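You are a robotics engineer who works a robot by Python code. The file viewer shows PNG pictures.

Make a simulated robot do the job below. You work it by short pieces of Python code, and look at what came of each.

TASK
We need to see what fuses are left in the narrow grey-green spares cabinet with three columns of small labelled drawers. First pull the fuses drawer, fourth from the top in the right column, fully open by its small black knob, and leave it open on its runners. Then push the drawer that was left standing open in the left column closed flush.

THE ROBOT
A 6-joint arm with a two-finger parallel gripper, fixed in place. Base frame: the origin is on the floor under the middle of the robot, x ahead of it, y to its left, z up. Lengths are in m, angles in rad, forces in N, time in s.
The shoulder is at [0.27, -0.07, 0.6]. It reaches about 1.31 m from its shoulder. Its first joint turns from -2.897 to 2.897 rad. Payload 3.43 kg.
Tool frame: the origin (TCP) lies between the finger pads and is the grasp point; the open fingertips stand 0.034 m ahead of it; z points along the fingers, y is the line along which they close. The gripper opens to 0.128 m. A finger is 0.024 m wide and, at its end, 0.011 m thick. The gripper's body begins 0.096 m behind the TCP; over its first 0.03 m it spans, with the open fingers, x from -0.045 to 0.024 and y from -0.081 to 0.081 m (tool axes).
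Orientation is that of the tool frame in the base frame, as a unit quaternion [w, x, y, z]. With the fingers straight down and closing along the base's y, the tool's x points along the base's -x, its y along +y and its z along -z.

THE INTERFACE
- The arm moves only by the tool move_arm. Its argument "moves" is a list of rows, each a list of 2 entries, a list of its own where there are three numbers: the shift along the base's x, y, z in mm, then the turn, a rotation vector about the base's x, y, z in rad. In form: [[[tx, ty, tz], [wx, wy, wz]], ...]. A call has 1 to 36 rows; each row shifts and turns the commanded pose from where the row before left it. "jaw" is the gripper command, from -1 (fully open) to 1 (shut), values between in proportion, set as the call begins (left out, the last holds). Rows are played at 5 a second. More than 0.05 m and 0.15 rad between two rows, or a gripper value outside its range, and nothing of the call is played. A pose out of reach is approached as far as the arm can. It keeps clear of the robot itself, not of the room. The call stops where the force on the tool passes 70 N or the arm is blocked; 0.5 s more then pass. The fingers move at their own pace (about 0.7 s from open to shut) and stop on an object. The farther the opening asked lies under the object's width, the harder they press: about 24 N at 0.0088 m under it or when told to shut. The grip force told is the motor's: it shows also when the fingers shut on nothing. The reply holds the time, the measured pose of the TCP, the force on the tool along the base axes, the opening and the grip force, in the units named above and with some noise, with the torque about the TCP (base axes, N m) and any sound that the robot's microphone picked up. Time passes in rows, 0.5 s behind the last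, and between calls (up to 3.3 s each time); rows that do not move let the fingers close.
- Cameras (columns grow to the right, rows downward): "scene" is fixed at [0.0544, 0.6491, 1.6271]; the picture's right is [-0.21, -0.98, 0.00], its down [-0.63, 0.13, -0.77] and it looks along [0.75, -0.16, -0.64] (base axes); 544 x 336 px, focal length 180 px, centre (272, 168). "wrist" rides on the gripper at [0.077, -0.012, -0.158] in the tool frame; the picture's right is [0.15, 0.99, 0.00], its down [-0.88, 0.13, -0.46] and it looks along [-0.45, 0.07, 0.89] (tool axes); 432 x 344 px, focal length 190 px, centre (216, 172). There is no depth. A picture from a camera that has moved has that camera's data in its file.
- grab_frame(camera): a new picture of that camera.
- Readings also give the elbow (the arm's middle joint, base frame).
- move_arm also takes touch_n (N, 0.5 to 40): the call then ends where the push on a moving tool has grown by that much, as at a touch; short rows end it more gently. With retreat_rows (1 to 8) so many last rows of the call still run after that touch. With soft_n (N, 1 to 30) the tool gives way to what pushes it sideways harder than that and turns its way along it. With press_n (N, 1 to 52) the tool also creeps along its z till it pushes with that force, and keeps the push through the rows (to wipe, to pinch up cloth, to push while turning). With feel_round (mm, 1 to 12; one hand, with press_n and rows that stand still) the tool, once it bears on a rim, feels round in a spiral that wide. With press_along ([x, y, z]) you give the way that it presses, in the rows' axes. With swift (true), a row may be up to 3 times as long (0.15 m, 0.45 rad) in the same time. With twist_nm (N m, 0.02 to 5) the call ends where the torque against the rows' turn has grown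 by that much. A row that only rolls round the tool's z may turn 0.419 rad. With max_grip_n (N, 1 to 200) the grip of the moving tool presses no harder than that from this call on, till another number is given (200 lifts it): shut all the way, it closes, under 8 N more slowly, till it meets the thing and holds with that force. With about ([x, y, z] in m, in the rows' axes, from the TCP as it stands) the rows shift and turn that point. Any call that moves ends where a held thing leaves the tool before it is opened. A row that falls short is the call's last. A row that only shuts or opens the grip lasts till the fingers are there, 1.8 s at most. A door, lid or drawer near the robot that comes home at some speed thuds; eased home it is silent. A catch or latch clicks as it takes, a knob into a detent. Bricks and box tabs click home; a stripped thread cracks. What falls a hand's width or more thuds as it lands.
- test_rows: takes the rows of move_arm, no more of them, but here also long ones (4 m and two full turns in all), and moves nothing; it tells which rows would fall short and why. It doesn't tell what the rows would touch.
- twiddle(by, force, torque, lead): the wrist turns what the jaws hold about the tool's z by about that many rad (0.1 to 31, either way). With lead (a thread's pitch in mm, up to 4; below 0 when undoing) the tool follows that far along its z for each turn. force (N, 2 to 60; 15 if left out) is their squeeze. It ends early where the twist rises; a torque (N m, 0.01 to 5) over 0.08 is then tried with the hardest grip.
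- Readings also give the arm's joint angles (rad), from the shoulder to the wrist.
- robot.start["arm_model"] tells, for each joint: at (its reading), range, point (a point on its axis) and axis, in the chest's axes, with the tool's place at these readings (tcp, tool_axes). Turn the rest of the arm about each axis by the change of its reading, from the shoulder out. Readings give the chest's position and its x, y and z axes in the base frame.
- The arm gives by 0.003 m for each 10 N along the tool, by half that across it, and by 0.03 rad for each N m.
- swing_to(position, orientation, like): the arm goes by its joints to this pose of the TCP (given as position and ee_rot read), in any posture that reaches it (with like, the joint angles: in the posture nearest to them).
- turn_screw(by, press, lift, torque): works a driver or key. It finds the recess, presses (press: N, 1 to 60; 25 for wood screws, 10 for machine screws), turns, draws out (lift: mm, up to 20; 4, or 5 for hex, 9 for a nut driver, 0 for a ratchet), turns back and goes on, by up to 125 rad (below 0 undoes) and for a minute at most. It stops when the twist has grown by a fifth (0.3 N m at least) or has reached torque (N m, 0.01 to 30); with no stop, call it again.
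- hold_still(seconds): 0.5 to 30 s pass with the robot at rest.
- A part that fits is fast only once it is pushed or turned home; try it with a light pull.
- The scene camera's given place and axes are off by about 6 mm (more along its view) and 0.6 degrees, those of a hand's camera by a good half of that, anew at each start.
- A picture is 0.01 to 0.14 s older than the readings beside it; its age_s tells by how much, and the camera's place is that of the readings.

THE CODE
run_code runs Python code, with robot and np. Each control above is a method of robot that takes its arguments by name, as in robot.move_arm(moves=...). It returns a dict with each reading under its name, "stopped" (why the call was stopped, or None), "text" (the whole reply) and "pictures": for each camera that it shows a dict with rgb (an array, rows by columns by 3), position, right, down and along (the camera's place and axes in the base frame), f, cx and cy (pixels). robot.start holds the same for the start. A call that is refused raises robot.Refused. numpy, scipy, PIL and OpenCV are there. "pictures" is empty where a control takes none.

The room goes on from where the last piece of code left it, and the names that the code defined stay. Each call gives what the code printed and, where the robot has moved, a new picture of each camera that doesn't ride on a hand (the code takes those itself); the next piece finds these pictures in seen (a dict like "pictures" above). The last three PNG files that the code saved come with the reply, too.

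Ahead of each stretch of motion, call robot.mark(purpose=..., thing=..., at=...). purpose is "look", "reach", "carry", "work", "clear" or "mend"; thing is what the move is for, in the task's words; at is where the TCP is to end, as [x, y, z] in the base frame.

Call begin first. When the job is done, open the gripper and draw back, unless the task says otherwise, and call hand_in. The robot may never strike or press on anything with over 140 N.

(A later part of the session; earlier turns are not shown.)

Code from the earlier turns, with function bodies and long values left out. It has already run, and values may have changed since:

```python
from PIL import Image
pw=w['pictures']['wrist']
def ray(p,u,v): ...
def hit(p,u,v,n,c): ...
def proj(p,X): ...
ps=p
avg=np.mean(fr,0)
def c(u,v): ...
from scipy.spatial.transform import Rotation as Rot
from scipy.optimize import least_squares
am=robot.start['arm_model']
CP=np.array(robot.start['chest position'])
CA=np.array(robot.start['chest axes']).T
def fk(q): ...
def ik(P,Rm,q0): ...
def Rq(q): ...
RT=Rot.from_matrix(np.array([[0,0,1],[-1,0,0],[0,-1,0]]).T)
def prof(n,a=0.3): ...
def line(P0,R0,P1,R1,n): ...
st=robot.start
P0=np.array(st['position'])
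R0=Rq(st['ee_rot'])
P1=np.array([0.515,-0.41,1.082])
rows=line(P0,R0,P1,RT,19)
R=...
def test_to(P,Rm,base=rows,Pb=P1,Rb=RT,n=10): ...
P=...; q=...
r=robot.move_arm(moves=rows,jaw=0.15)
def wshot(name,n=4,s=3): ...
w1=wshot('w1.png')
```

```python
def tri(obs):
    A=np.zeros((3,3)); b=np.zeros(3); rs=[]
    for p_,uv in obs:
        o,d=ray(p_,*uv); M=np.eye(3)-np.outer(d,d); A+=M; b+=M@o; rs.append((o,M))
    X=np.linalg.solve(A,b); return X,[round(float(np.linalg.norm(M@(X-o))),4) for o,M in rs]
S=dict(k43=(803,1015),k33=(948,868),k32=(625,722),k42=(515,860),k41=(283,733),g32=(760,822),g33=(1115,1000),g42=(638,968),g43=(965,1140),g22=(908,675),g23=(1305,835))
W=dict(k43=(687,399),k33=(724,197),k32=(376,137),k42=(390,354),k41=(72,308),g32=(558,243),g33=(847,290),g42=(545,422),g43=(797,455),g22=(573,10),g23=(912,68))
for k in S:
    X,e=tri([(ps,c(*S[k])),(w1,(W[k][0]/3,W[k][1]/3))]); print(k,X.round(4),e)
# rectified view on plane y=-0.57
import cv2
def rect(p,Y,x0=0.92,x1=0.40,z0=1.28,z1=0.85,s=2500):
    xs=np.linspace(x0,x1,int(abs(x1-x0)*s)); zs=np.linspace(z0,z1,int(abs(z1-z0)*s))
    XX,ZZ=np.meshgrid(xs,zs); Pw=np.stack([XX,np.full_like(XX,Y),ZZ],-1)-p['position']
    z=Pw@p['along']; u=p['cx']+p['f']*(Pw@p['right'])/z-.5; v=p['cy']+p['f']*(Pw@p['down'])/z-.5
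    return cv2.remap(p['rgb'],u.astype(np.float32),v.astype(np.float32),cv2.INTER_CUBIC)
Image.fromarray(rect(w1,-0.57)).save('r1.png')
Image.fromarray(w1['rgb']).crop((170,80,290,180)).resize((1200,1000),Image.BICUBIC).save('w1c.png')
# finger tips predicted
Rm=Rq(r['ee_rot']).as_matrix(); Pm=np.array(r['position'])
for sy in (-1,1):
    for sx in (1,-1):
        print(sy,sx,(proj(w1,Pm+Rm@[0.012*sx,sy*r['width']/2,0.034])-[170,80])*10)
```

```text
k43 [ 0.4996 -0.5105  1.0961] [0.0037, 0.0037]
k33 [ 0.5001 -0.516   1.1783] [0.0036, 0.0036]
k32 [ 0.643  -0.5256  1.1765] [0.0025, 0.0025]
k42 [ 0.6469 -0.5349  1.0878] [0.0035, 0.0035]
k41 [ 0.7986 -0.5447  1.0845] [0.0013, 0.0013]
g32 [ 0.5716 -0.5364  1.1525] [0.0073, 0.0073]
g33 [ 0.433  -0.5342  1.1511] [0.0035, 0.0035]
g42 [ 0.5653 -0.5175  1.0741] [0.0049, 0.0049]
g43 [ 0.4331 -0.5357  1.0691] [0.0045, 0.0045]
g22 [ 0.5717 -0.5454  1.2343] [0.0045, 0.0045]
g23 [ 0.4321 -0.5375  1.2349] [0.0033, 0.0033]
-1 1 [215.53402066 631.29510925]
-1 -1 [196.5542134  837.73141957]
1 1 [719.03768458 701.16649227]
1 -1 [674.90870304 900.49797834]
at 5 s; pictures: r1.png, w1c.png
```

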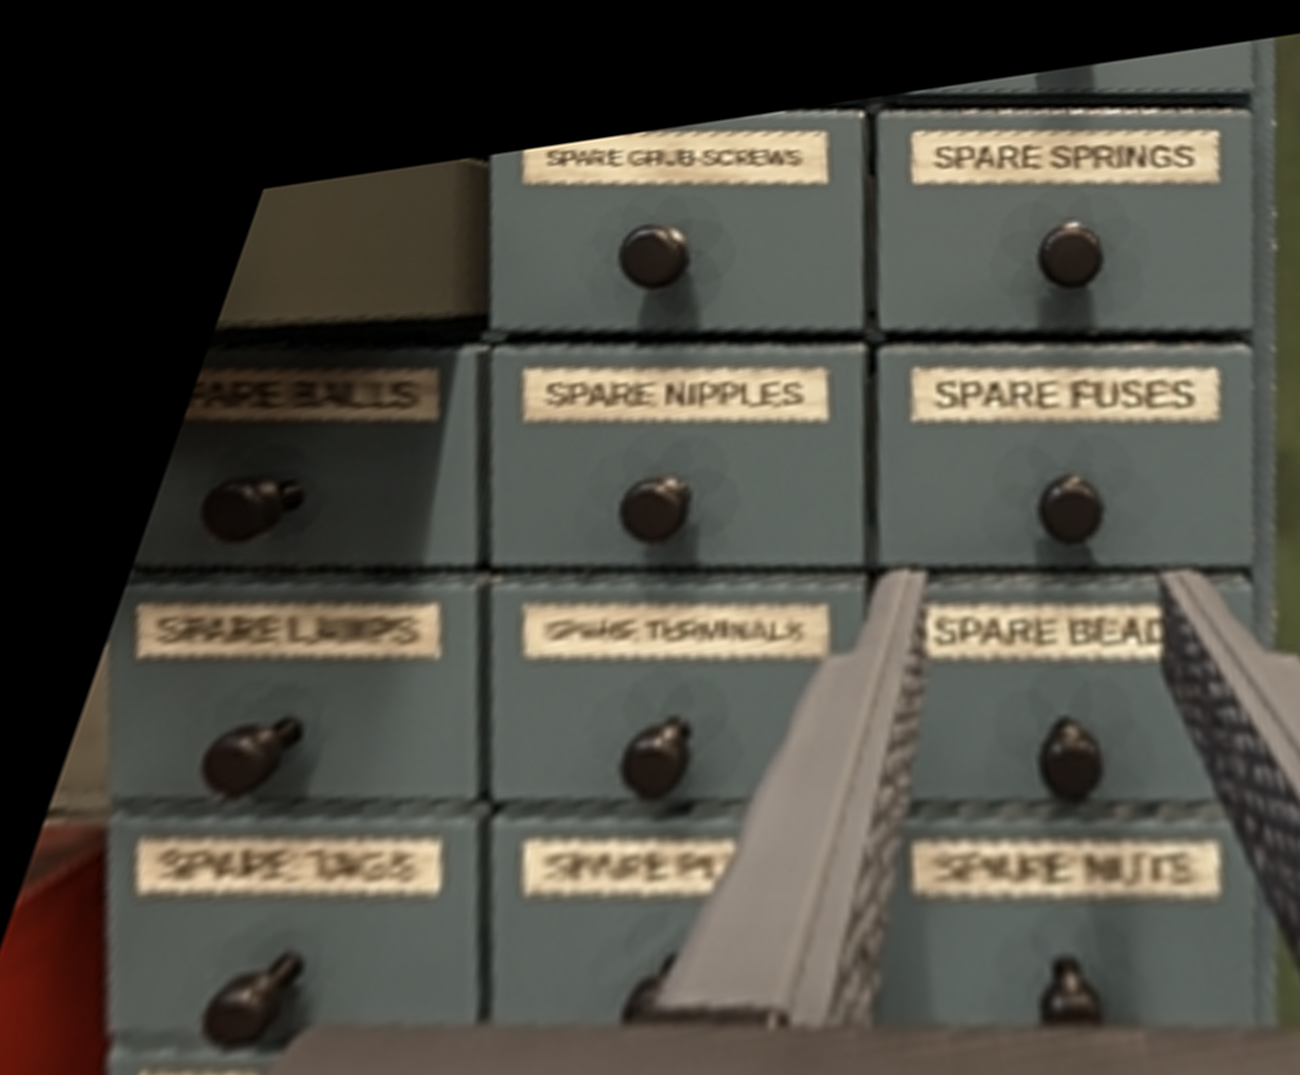

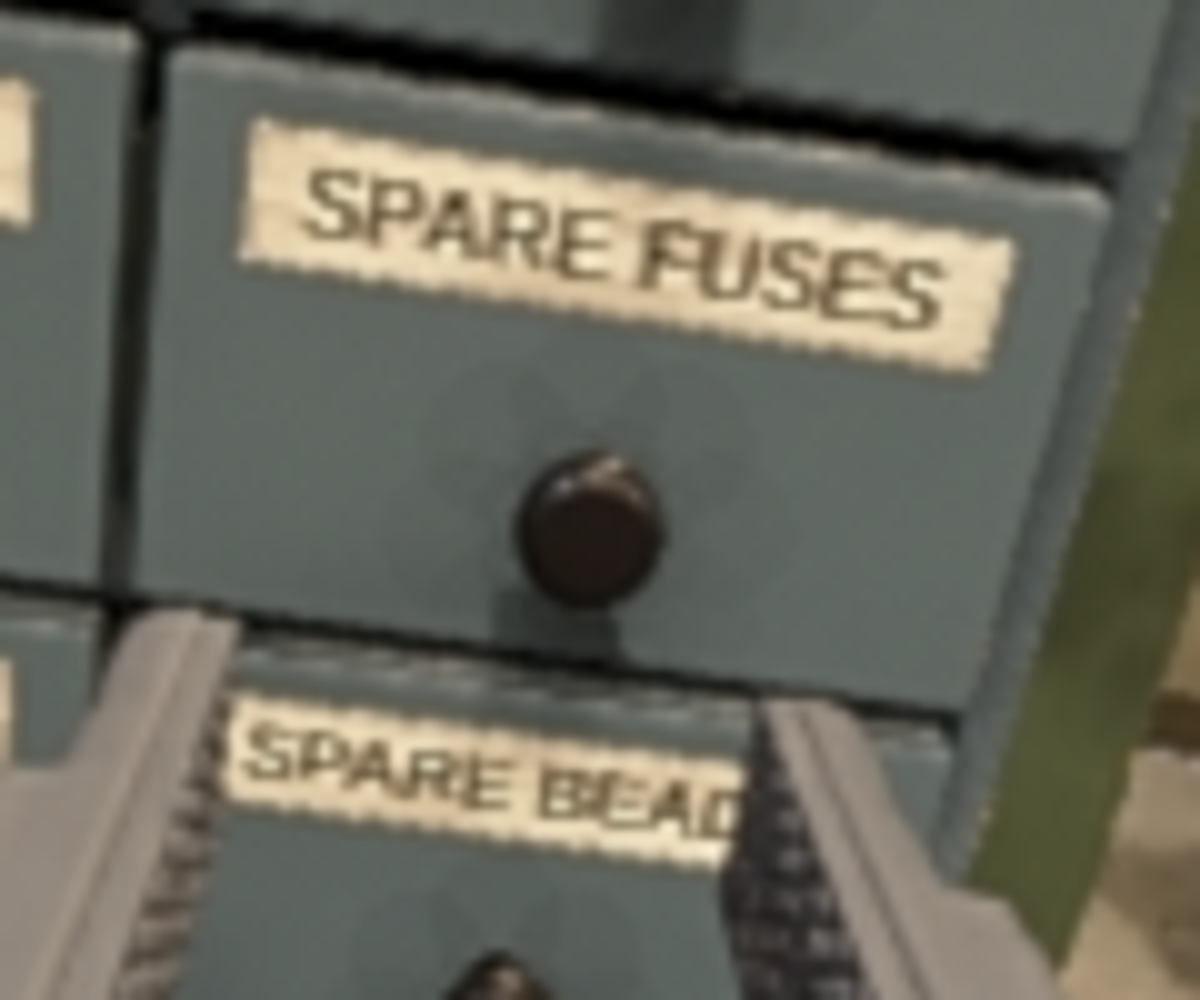

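```python
Pc=P1.copy()
P2=np.array([0.5005,-0.460,1.090])
robot.mark(purpose='reach',thing='small black knob of the fuses drawer',at=P2.tolist())
r=robot.move_arm(moves=line(Pc,RT,P2,RT,5)); Pc=P2.copy()
print(r['text']); r2=r
w2=wshot('w2.png'); print({k:v for k,v in w2.items() if k!='rgb'})
Image.fromarray(w2['rgb']).crop((170,90,290,190)).resize((1200,1000),Image.BICUBIC).save('w2c.png')
Image.fromarray(rect(w2,-0.535)).save('r2.png')
```

```text
time_s: 6.3
position: [0.5007, -0.4591, 1.0912]
ee_rot: [0.499, 0.502, -0.501, 0.498]
wrist_force: [-0.1, 0.0, 1.0]
ft_torque: [0.01, 0.0, -0.01]
width: 0.0538
gripper_force: 0.1
joint angles: [0.541, -0.473, 0.0, 2.208, -1.663, 1.038, -1.384]
elbow: [0.0789, 0.0438, 1.1283]
joints allow a turn about the tool's z of: [4.363, -1.571]
chest position: [0.2711, -0.0011, 0.5978]
chest axes: [[1.0, 0.0, -0.001], [0.0, 1.0, 0.0007], [0.001, -0.0007, 1.0]]
{'position': array([ 0.5118, -0.3018,  1.1695]), 'right': array([-9.887e-01,  2.000e-04,  1.499e-01]), 'down': array([-0.1329,  0.4615, -0.8771]), 'along': array([-0.0693, -0.8872, -0.4563]), 'f': 189.8, 'cx': 216.0, 'cy': 172.0, 'age_s': 0.028}
at 6 s; pictures: scene, w2.png, w2c.png, r2.png
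```

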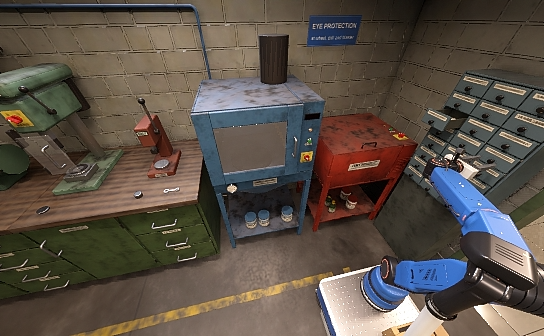

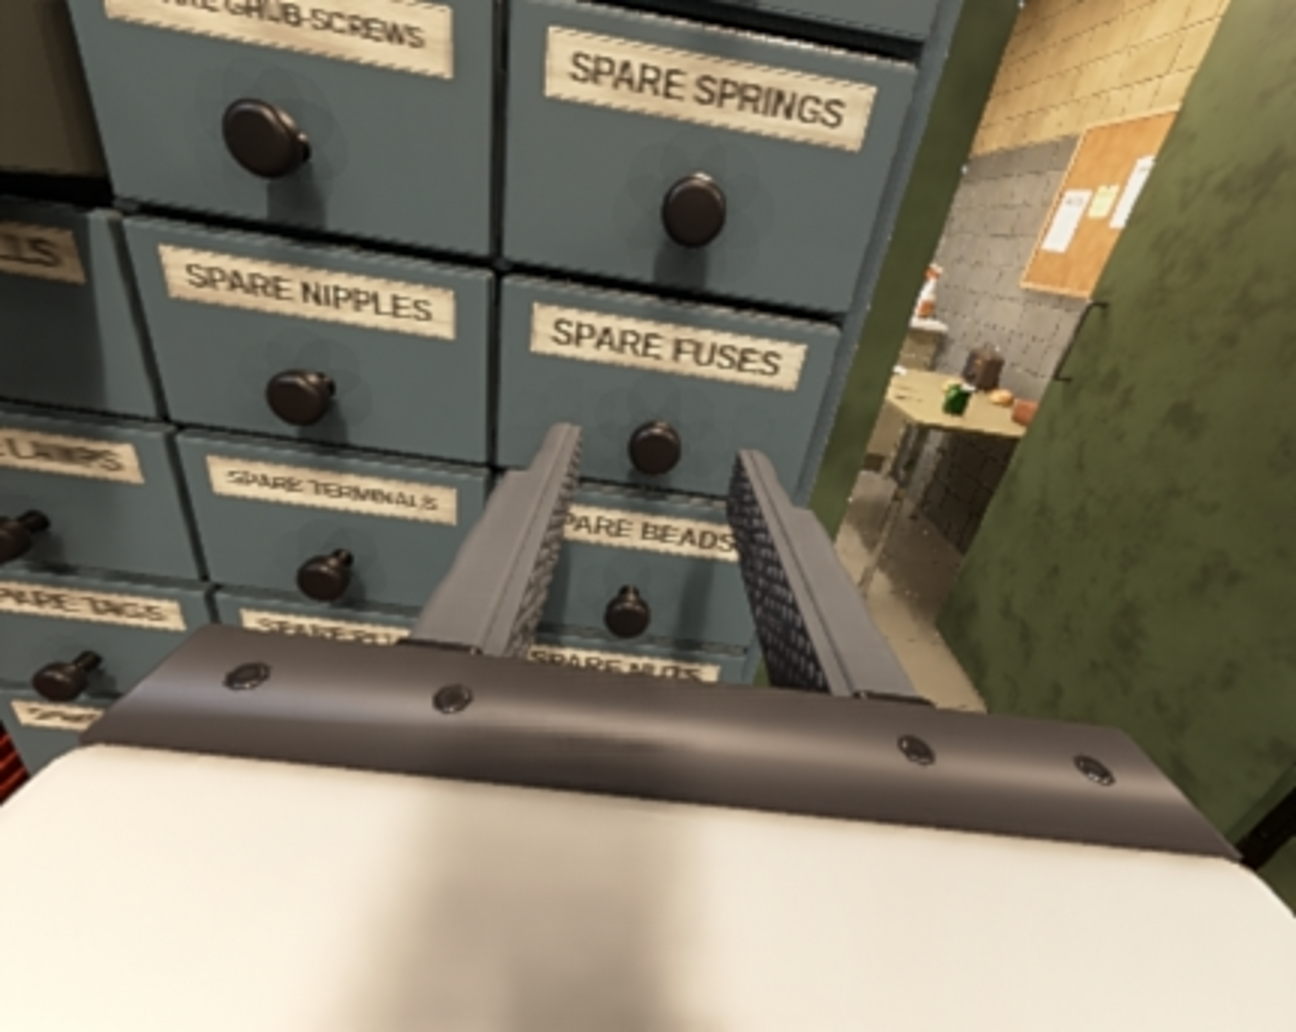

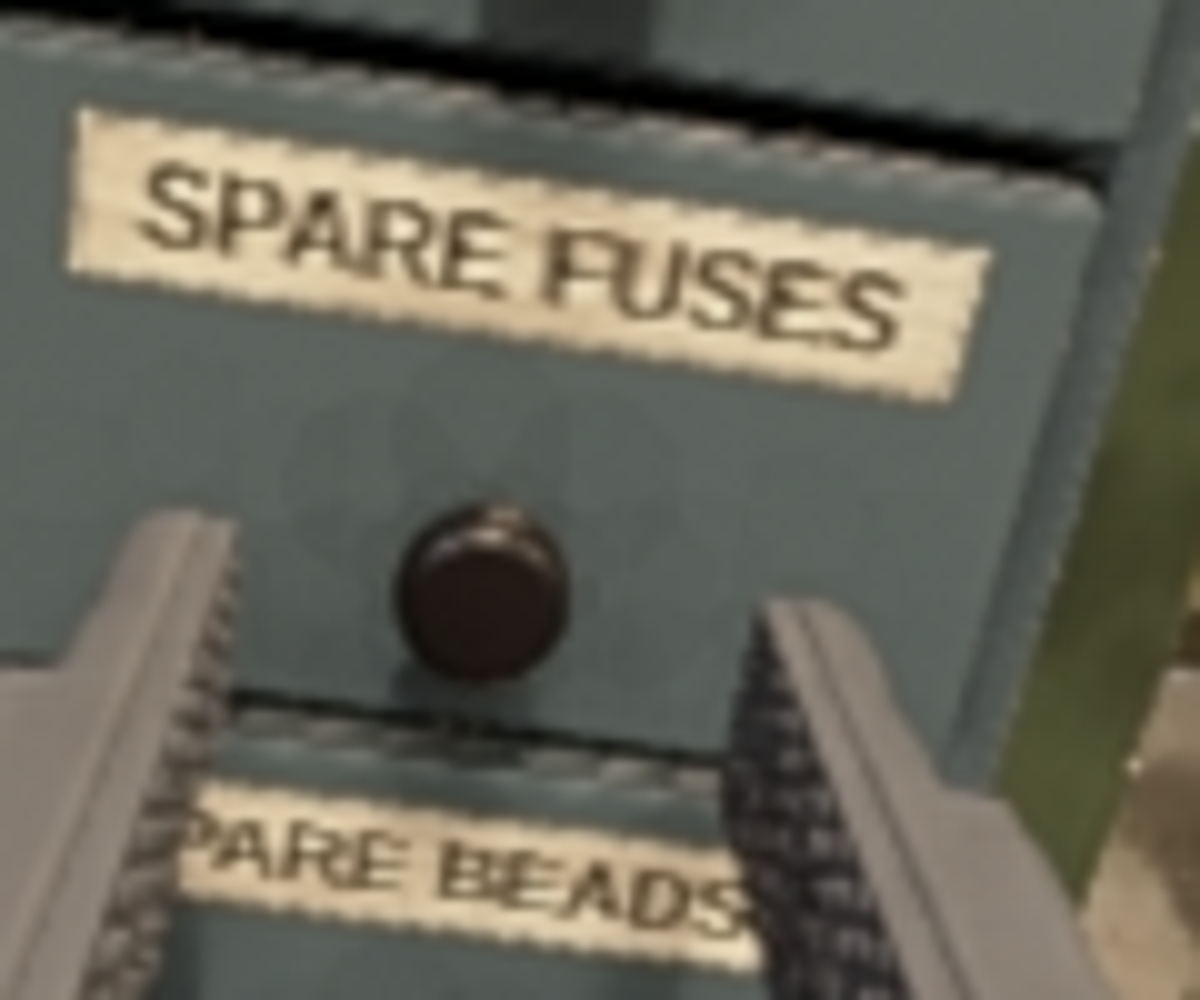

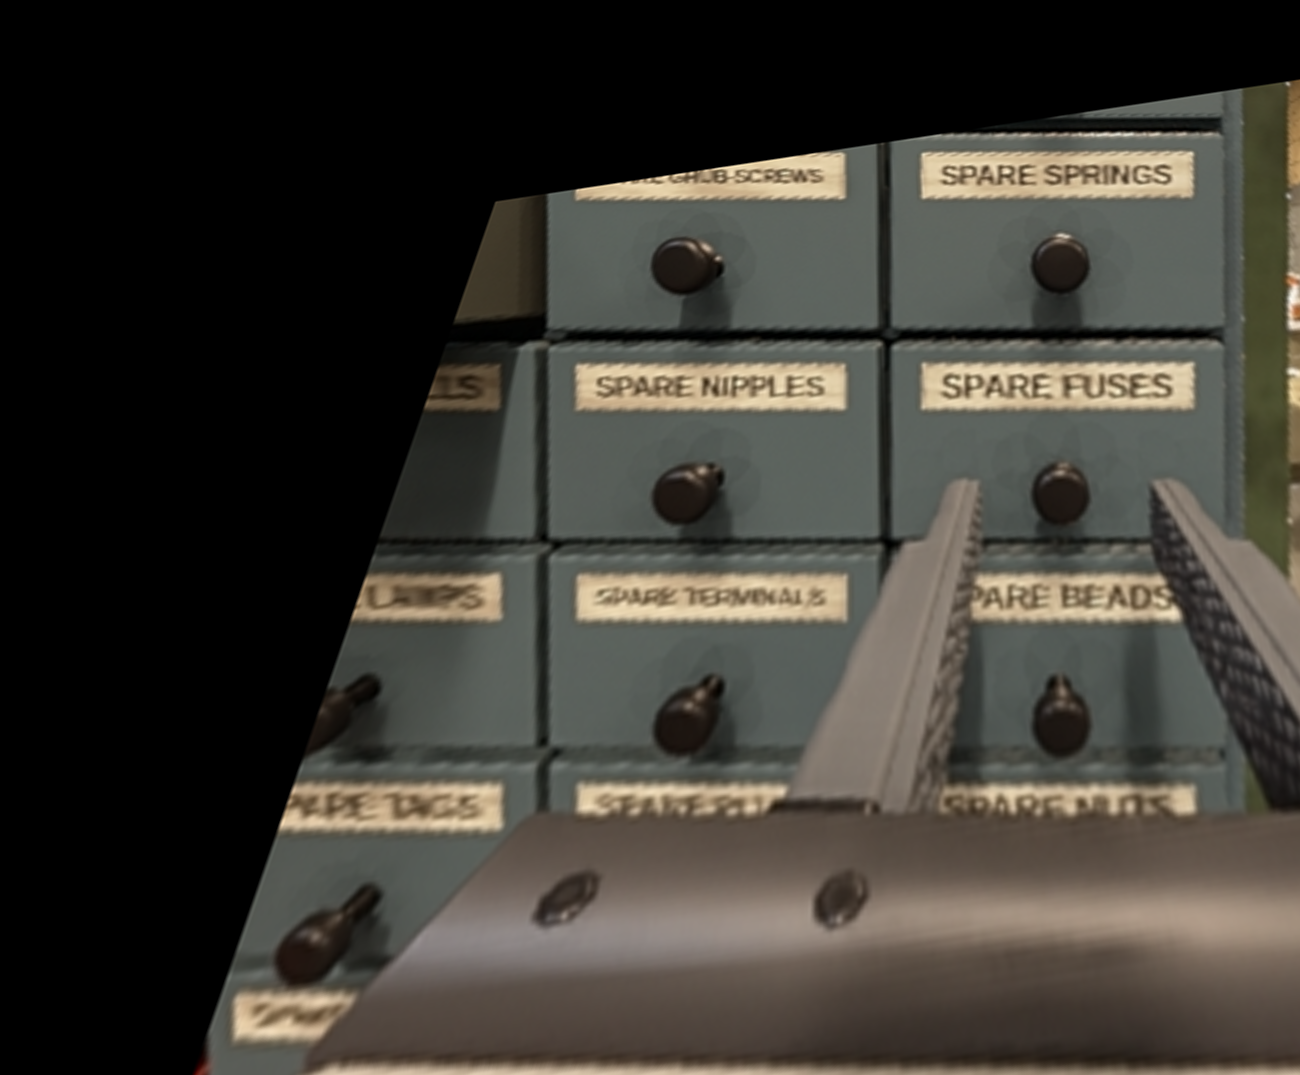

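```python
def gray(a): return cv2.GaussianBlur(a.astype(np.float32).mean(-1),(0,0),1.5)
def reg(pa,pb,Y,box,s=2500):
    a=gray(rect(pa,Y,*box,s=s)); b=gray(rect(pb,Y,*box,s=s))
    M=np.eye(2,3,dtype=np.float32)
    cc,M=cv2.findTransformECC(a,b,M,cv2.MOTION_AFFINE,(3,200,1e-6))
    return cc,M
for Y in (-0.528,-0.532,-0.536,-0.540):
    cc,M=reg(w1,w2,Y,(0.69,0.435,1.195,1.11)); print(Y,round(cc,3),M.round(4).tolist())
# knob faces
K1=dict(k43=(170+58.7,80+54.3)); K2=dict(k43=(170+47.9,90+61.2))
for Y in (-0.505,-0.510,-0.515):
    print(Y,hit(w1,*K1['k43'],[0,1,0],Y).round(4),hit(w2,*K2['k43'],[0,1,0],Y).round(4))
Rm=Rq(r2['ee_rot']).as_matrix(); Pm=np.array(r2['position'])
Yt=(Pm+Rm@[0,0,0.034])[1]
print('tips',Yt,hit(w2,170+23.6,90+52.2,[0,1,0],Yt).round(4),hit(w2,170+75.7,90+60.0,[0,1,0],Yt).round(4),'true mid',(Pm+Rm@[0.012,0,0.034]).round(4))
Rm0=R0.as_matrix(); Z=0.9268-0.034
print('tips0',hit(pw,475/3,412/3,[0,0,1],Z).round(4),hit(pw,838/3,467/3,[0,0,1],Z).round(4),P0)
Image.fromarray(np.vstack([rect(w1,-0.511,0.68,0.46,1.20,1.06,s=5000),rect(w2,-0.511,0.68,0.46,1.20,1.06,s=5000)])).save('r2.png')
```

```text
-0.528 0.989 [[0.9944999814033508, 0.010099999606609344, 3.385999917984009], [-0.0020000000949949026, 0.9943000078201294, 3.4210000038146973]]
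-0.532 0.989 [[0.9976000189781189, 0.010099999606609344, 1.444200038909912], [-0.0020000000949949026, 0.9975000023841858, 3.506200075149536]]
-0.536 0.988 [[1.0008000135421753, 0.010200000368058681, -0.5121999979019165], [-0.0020000000949949026, 1.000499963760376, 3.612600088119507]]
-0.54 0.988 [[1.0039000511169434, 0.010300000198185444, -2.434999942779541], [-0.002099999925121665, 1.0033999681472778, 3.7427000999450684]]
-0.505 [ 0.4989 -0.505   1.0922] [ 0.4978 -0.505   1.0918]
-0.51 [ 0.4984 -0.51    1.0908] [ 0.4975 -0.51    1.0899]
-0.515 [ 0.4978 -0.515   1.0894] [ 0.4971 -0.515   1.088 ]
tips -0.49309938800611997 [ 0.5254 -0.4931  1.1025] [ 0.4694 -0.4931  1.1021] true mid [ 0.5007 -0.4932  1.103 ]
tips0 [ 0.8051 -0.2053  0.8928] [ 0.8067 -0.0749  0.8928] [ 0.8177 -0.1425  0.9268]
at 6 s; pictures: r2.png
```

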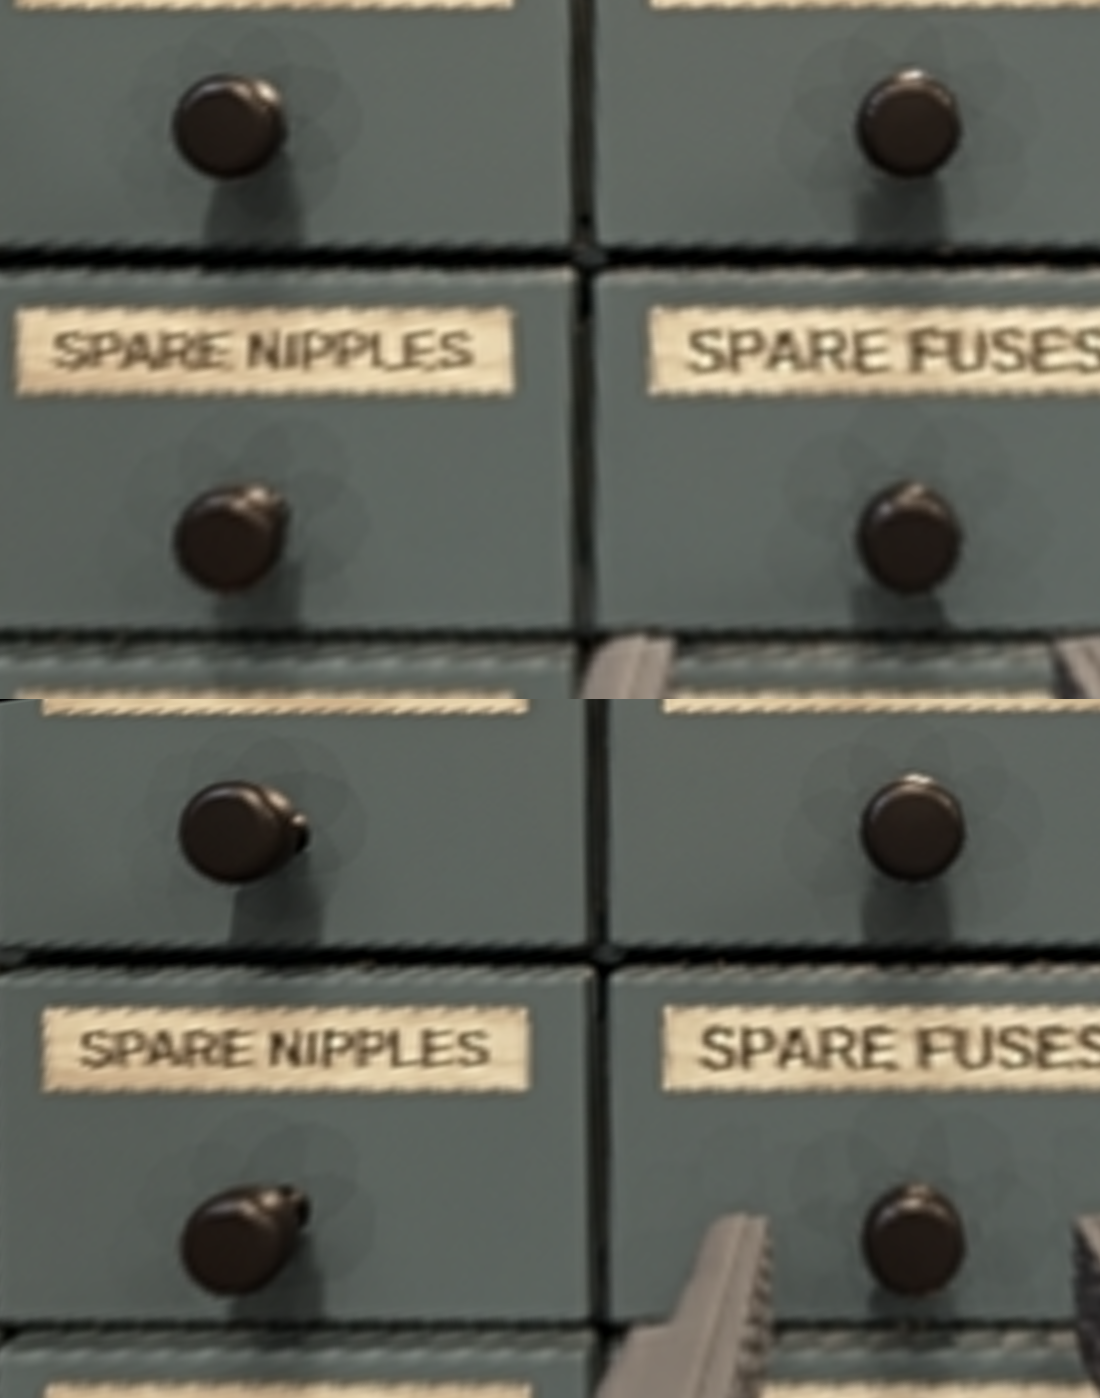

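```python
TL=hit(ps,*c(560,115),[0,1,0],-0.538); print('top left',TL.round(3),'back',hit(ps,*c(860,88),[1,0,0],TL[0]).round(3))
P3=np.array([0.5005,-0.4965,1.0892])
robot.mark(purpose='reach',thing='small black knob of the fuses drawer',at=P3.tolist())
r=robot.move_arm(moves=line(Pc,RT,P3,RT,7),touch_n=6); Pc=P3.copy()
print(r['text'])
if r['stopped'] is None:
    r=robot.move_arm(moves=[[[0,0,0],[0,0,0]]],jaw=1)
    print(r['text'])
w3=wshot('w3.png')
Image.fromarray(w3['rgb']).crop((170,100,290,200)).resize((1200,1000),Image.BICUBIC).save('w3c.png')
```

```text
top left [ 0.849 -0.538  1.414] back [ 0.849 -0.731  1.419]
time_s: 8.3
position: [0.5009, -0.4964, 1.0921]
ee_rot: [0.499, 0.502, -0.501, 0.498]
wrist_force: [0.2, -0.4, -0.1]
ft_torque: [0.01, 0.02, 0.02]
width: 0.0538
gripper_force: 0.1
joint angles: [0.648, -0.435, 0.0, 2.185, -1.698, 0.934, -1.351]
elbow: [0.1117, 0.0523, 1.1394]
joints allow a turn about the tool's z of: [4.363, -1.571]
chest position: [0.2711, -0.0011, 0.5978]
chest axes: [[1.0, 0.0, -0.0011], [0.0, 1.0, 0.0008], [0.0011, -0.0008, 1.0]]
time_s: 9.3
position: [0.5006, -0.4953, 1.0907]
ee_rot: [-0.5, -0.5, 0.501, -0.5]
wrist_force: [-1.2, 2.1, 0.5]
mean force: [0.37, 0.53, -0.2]
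ft_torque: [0.01, -0.07, 0.05]
width: 0.0213
gripper_force: 24.0
joint angles: [0.649, -0.435, 0.0, 2.189, -1.707, 0.935, -1.342]
elbow: [0.1117, 0.0523, 1.1394]
joints allow a turn about the tool's z of: [4.363, -1.571]
chest position: [0.2712, -0.0011, 0.5978]
chest axes: [[1.0, 0.0, -0.0011], [0.0, 1.0, 0.0006], [0.0011, -0.0006, 1.0]]
at 9 s; pictures: scene, w3.png, w3c.png
```

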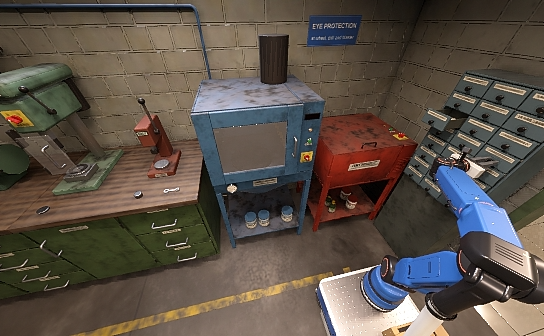

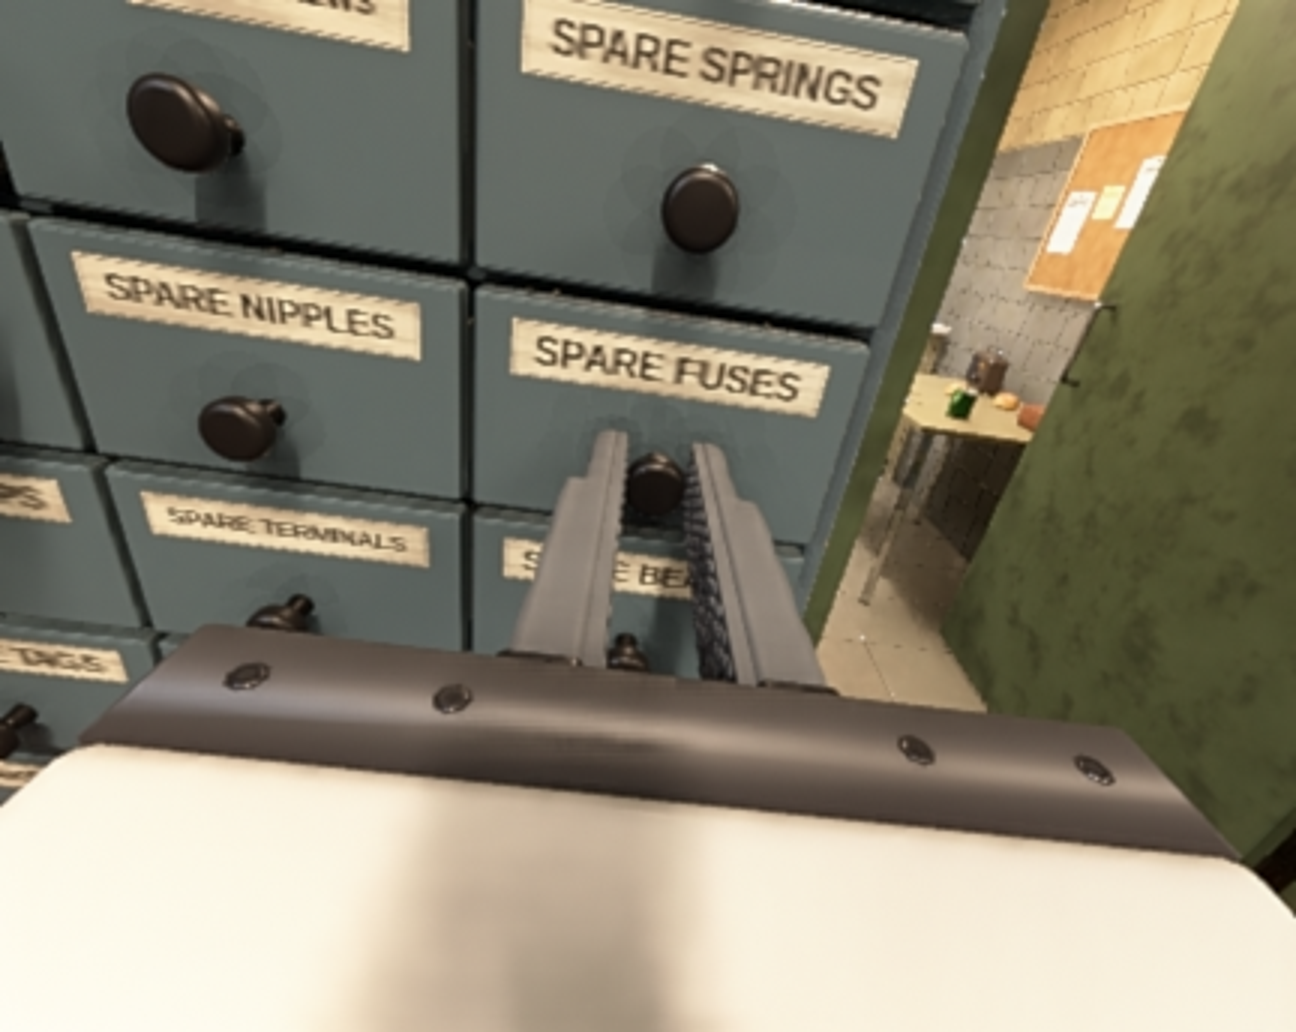

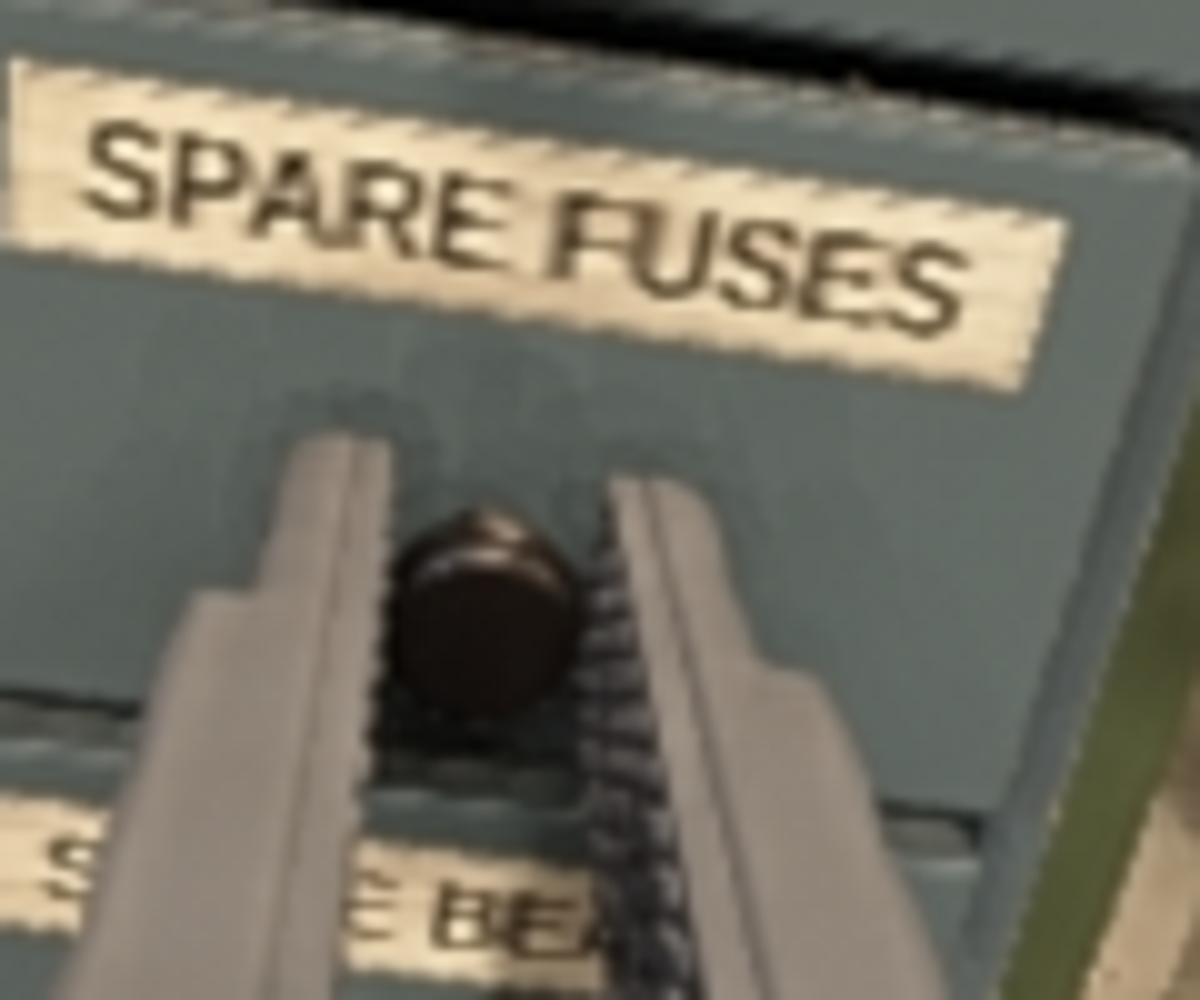

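```python
Pg=np.array(r['position'])
robot.mark(purpose='work',thing='fuses drawer',at=(Pg+[0,0.125,0]).tolist())
rows=[[[0,d,0],[0,0,0]] for d in [2,3]+[5]*24]
r=robot.move_arm(moves=rows,touch_n=10)
print(r['text']); print('pulled',np.array(r['position'])-Pg)
w4=wshot('w4.png')
sc=robot.grab_frame(camera='scene')['pictures']['scene']
Image.fromarray(sc['rgb']).crop((410,60,544,190)).resize((1072,1040),Image.BICUBIC).save('s4.png')
```

```text
time_s: 14.9
position: [0.5, -0.3723, 1.0907]
ee_rot: [0.502, 0.498, -0.501, 0.499]
wrist_force: [-3.6, 0.2, 4.9]
ft_torque: [-0.09, 0.0, -0.38]
width: 0.0213
gripper_force: 23.8
joint angles: [0.211, -0.536, 0.0, 2.244, -1.602, 1.367, -1.429]
elbow: [0.0201, -0.0188, 1.115]
joints allow a turn about the tool's z of: [4.363, -1.571]
chest position: [0.2709, -0.0012, 0.5979]
chest axes: [[1.0, -0.0001, -0.0007], [0.0001, 1.0, 0.0007], [0.0007, -0.0007, 1.0]]
pulled [-0.0006  0.123   0.    ]
at 15 s; pictures: scene, w4.png, s4.png
```

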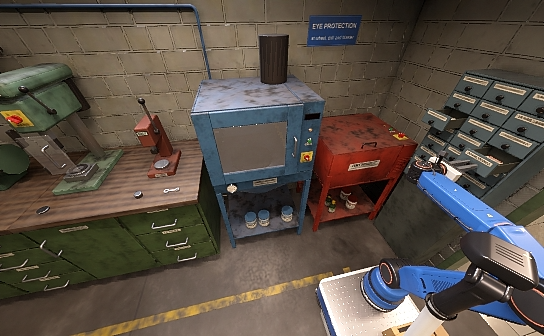

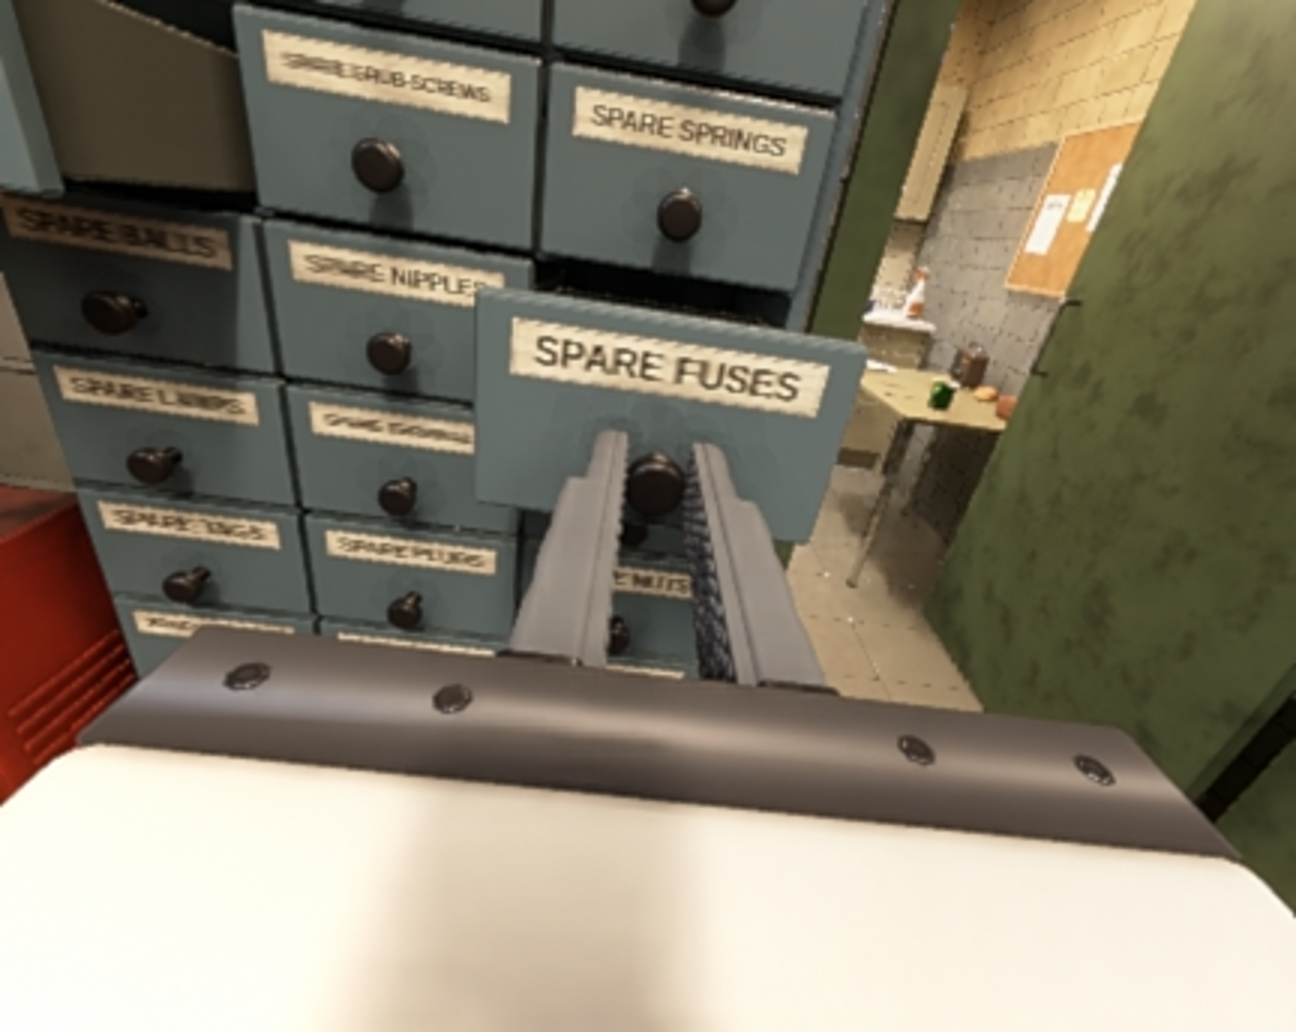

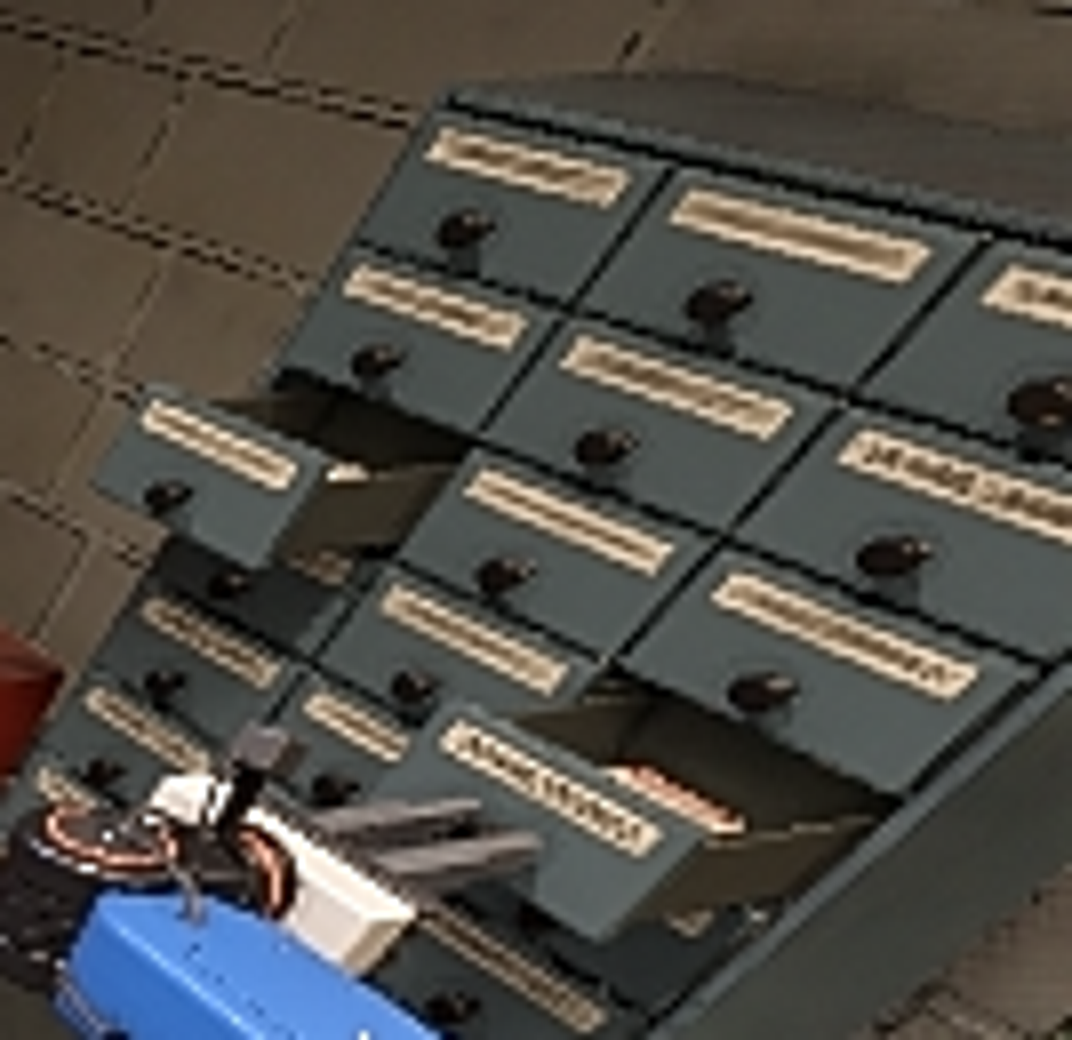

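```python
def sshot(n=12):
    fs=[robot.grab_frame(camera='scene')['pictures']['scene'] for i in range(n)]
    p=dict(fs[-1]); p['rgb']=np.mean([f['rgb'].astype(float) for f in fs],0); return p
def gam(a,g=0.5): return (255*(np.clip(a,0,255)/255.)**g).astype(np.uint8)
s4=sshot()
Image.fromarray(gam(s4['rgb'])).crop((455,130,535,190)).resize((1280,960),Image.BICUBIC).save('s4.png')
w4=wshot('w4.png',n=12)
Image.fromarray(gam(w4['rgb'],0.45)).crop((150,70,300,130)).resize((1500,600),Image.BICUBIC).save('w4c.png')
Image.fromarray(gam(w4['rgb'],0.5)).crop((0,0,120,100)).resize((1200,1000),Image.BICUBIC).save('w4d.png')
```

```text
at 15 s; pictures: w4.png, w4c.png, w4d.png
```

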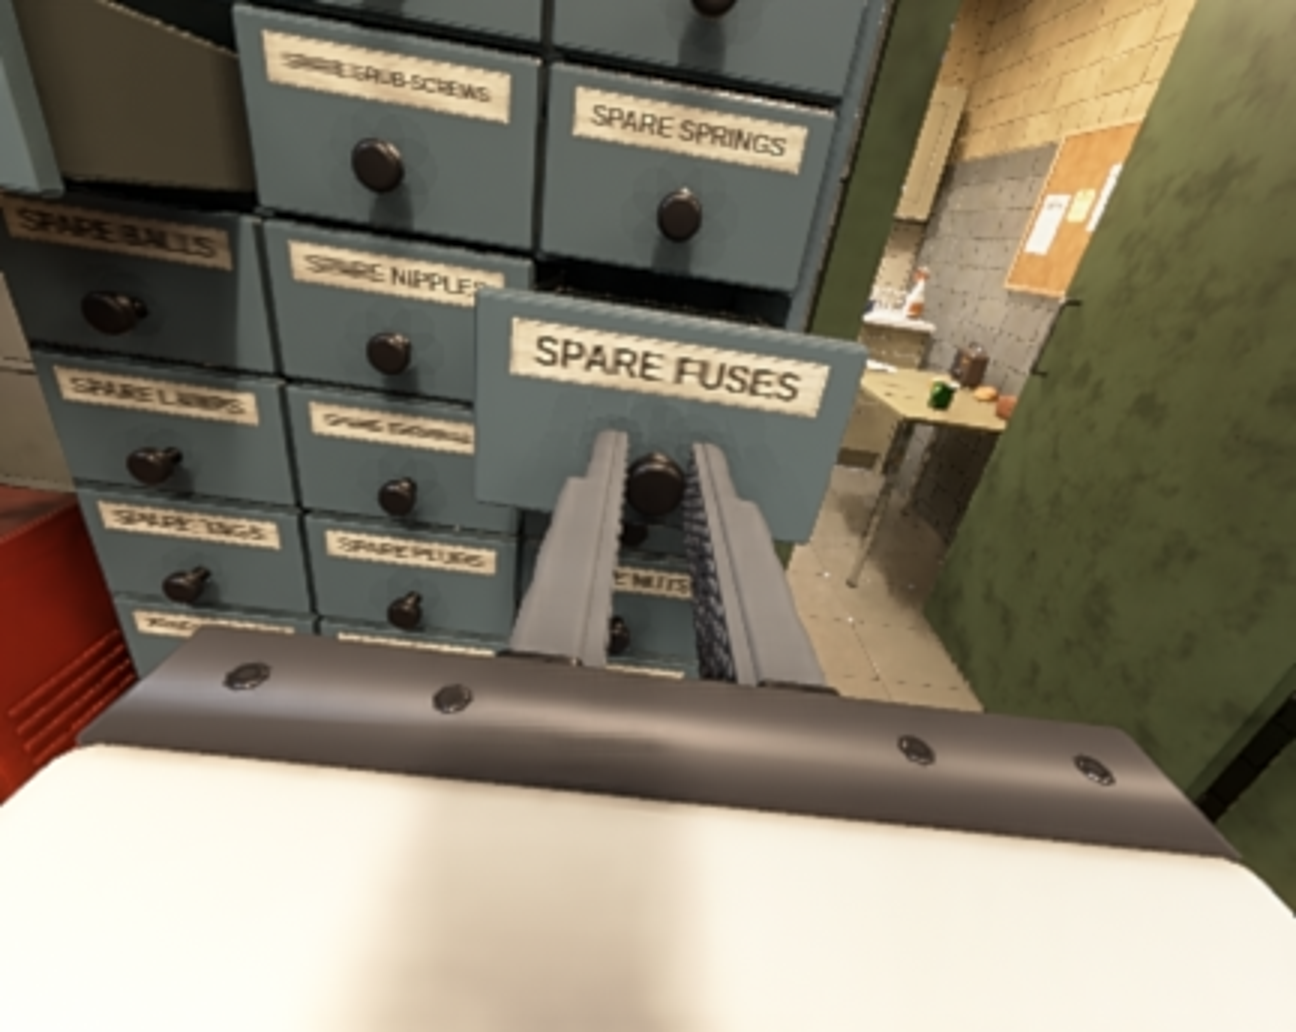

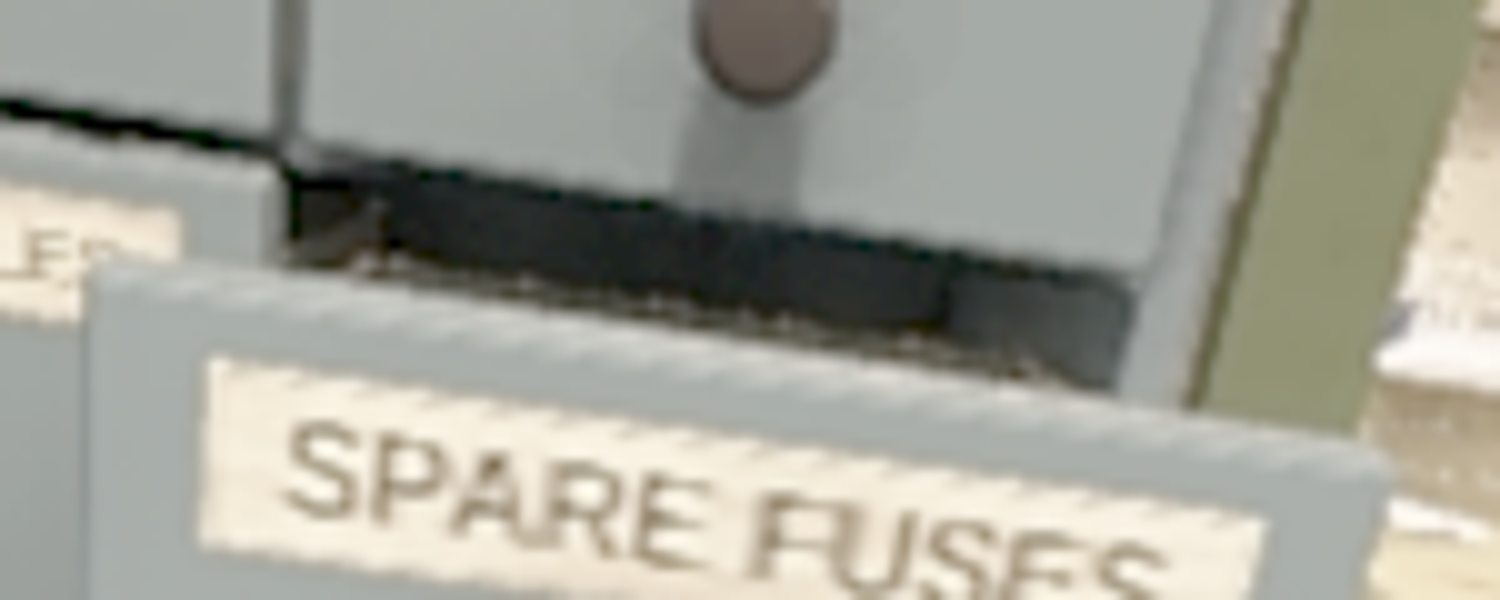

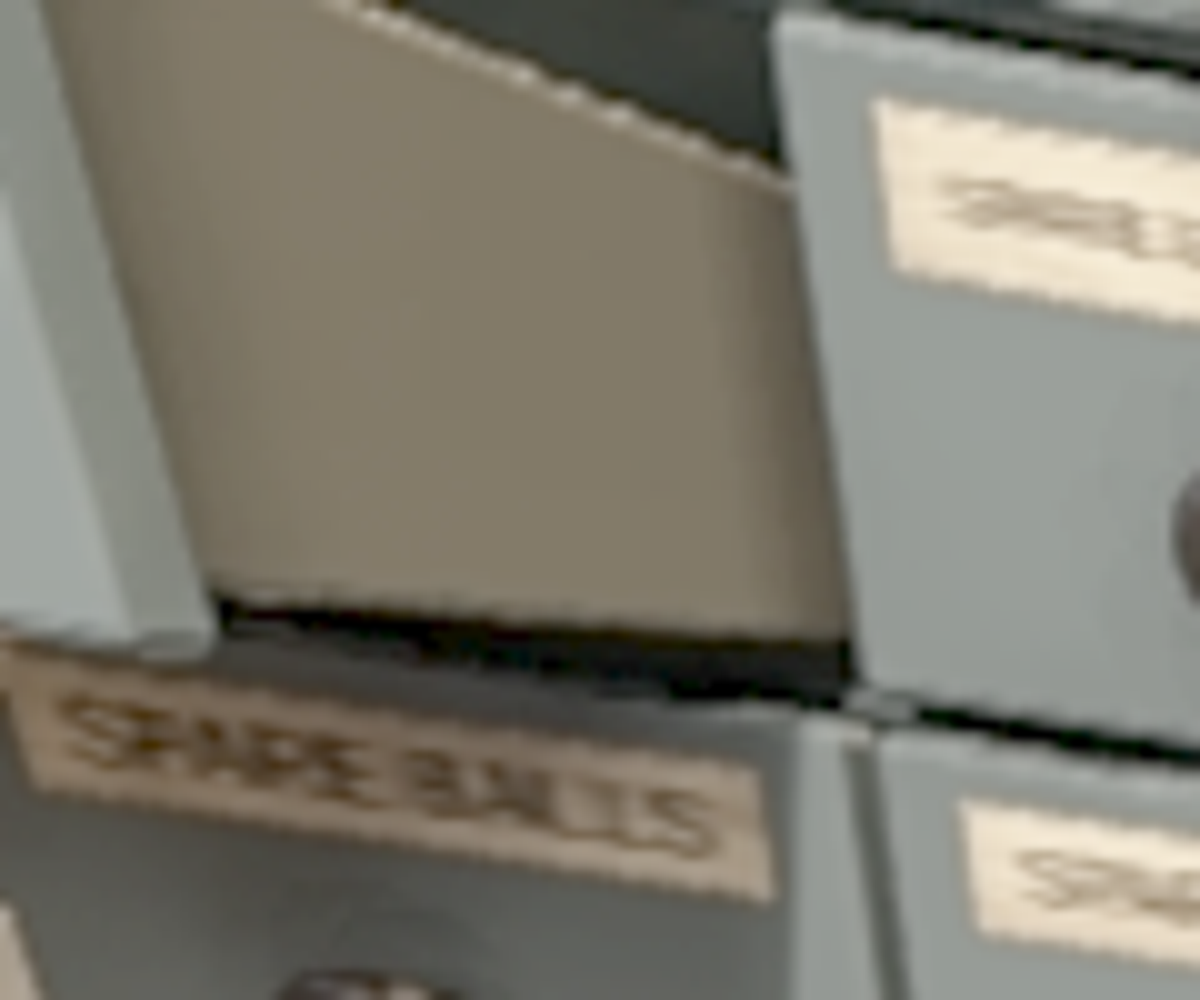

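```python
Image.fromarray(gam(s4['rgb'])).crop((455,130,535,190)).resize((1280,960),Image.BICUBIC).save('s4.png')
def c4(u,v): return (150+u/10,70+v/10)
for Y in (-0.535,-0.55,-0.57,-0.59):
    print(Y,hit(w4,*c4(365,255),[0,1,0],Y).round(4),hit(w4,*c4(1035,370),[0,1,0],Y).round(4))
print('left drawer side top', hit(w4,79.5,19.0,[1,0,0],0.712).round(4),hit(w4,33,0,[1,0,0],0.712).round(4),'bottom',hit(w4,85,64,[1,0,0],0.712).round(4),hit(w4,21,60,[1,0,0],0.712).round(4))
print('front corner',hit(w4,13,64,[1,0,0],0.7065).round(4),hit(w4,21.5,64,[1,0,0],0.7065).round(4), 'nbr',hit(w4,85.5,68.5,[0,1,0],-0.535).round(4))
print('cab back corner',hit(w4,*c4(950,300),[1,0,0],0.43).round(4))
```

```text
-0.535 [ 0.5529 -0.535   1.1329] [ 0.4442 -0.535   1.1315]
-0.55 [ 0.5548 -0.55    1.1313] [ 0.441  -0.55    1.1298]
-0.57 [ 0.5573 -0.57    1.1291] [ 0.4368 -0.57    1.1274]
-0.59 [ 0.5598 -0.59    1.1269] [ 0.4325 -0.59    1.1251]
left drawer side top [ 0.712  -0.5513  1.2096] [ 0.712  -0.4743  1.2095] bottom [ 0.712  -0.5489  1.1536] [ 0.712  -0.4406  1.1525]
front corner [ 0.7065 -0.4245  1.149 ] [ 0.7065 -0.4336  1.1494] nbr [ 0.704  -0.535   1.1483]
cab back corner [ 0.43   -0.7198  1.1234]
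at 15 s; pictures: s4.png
```

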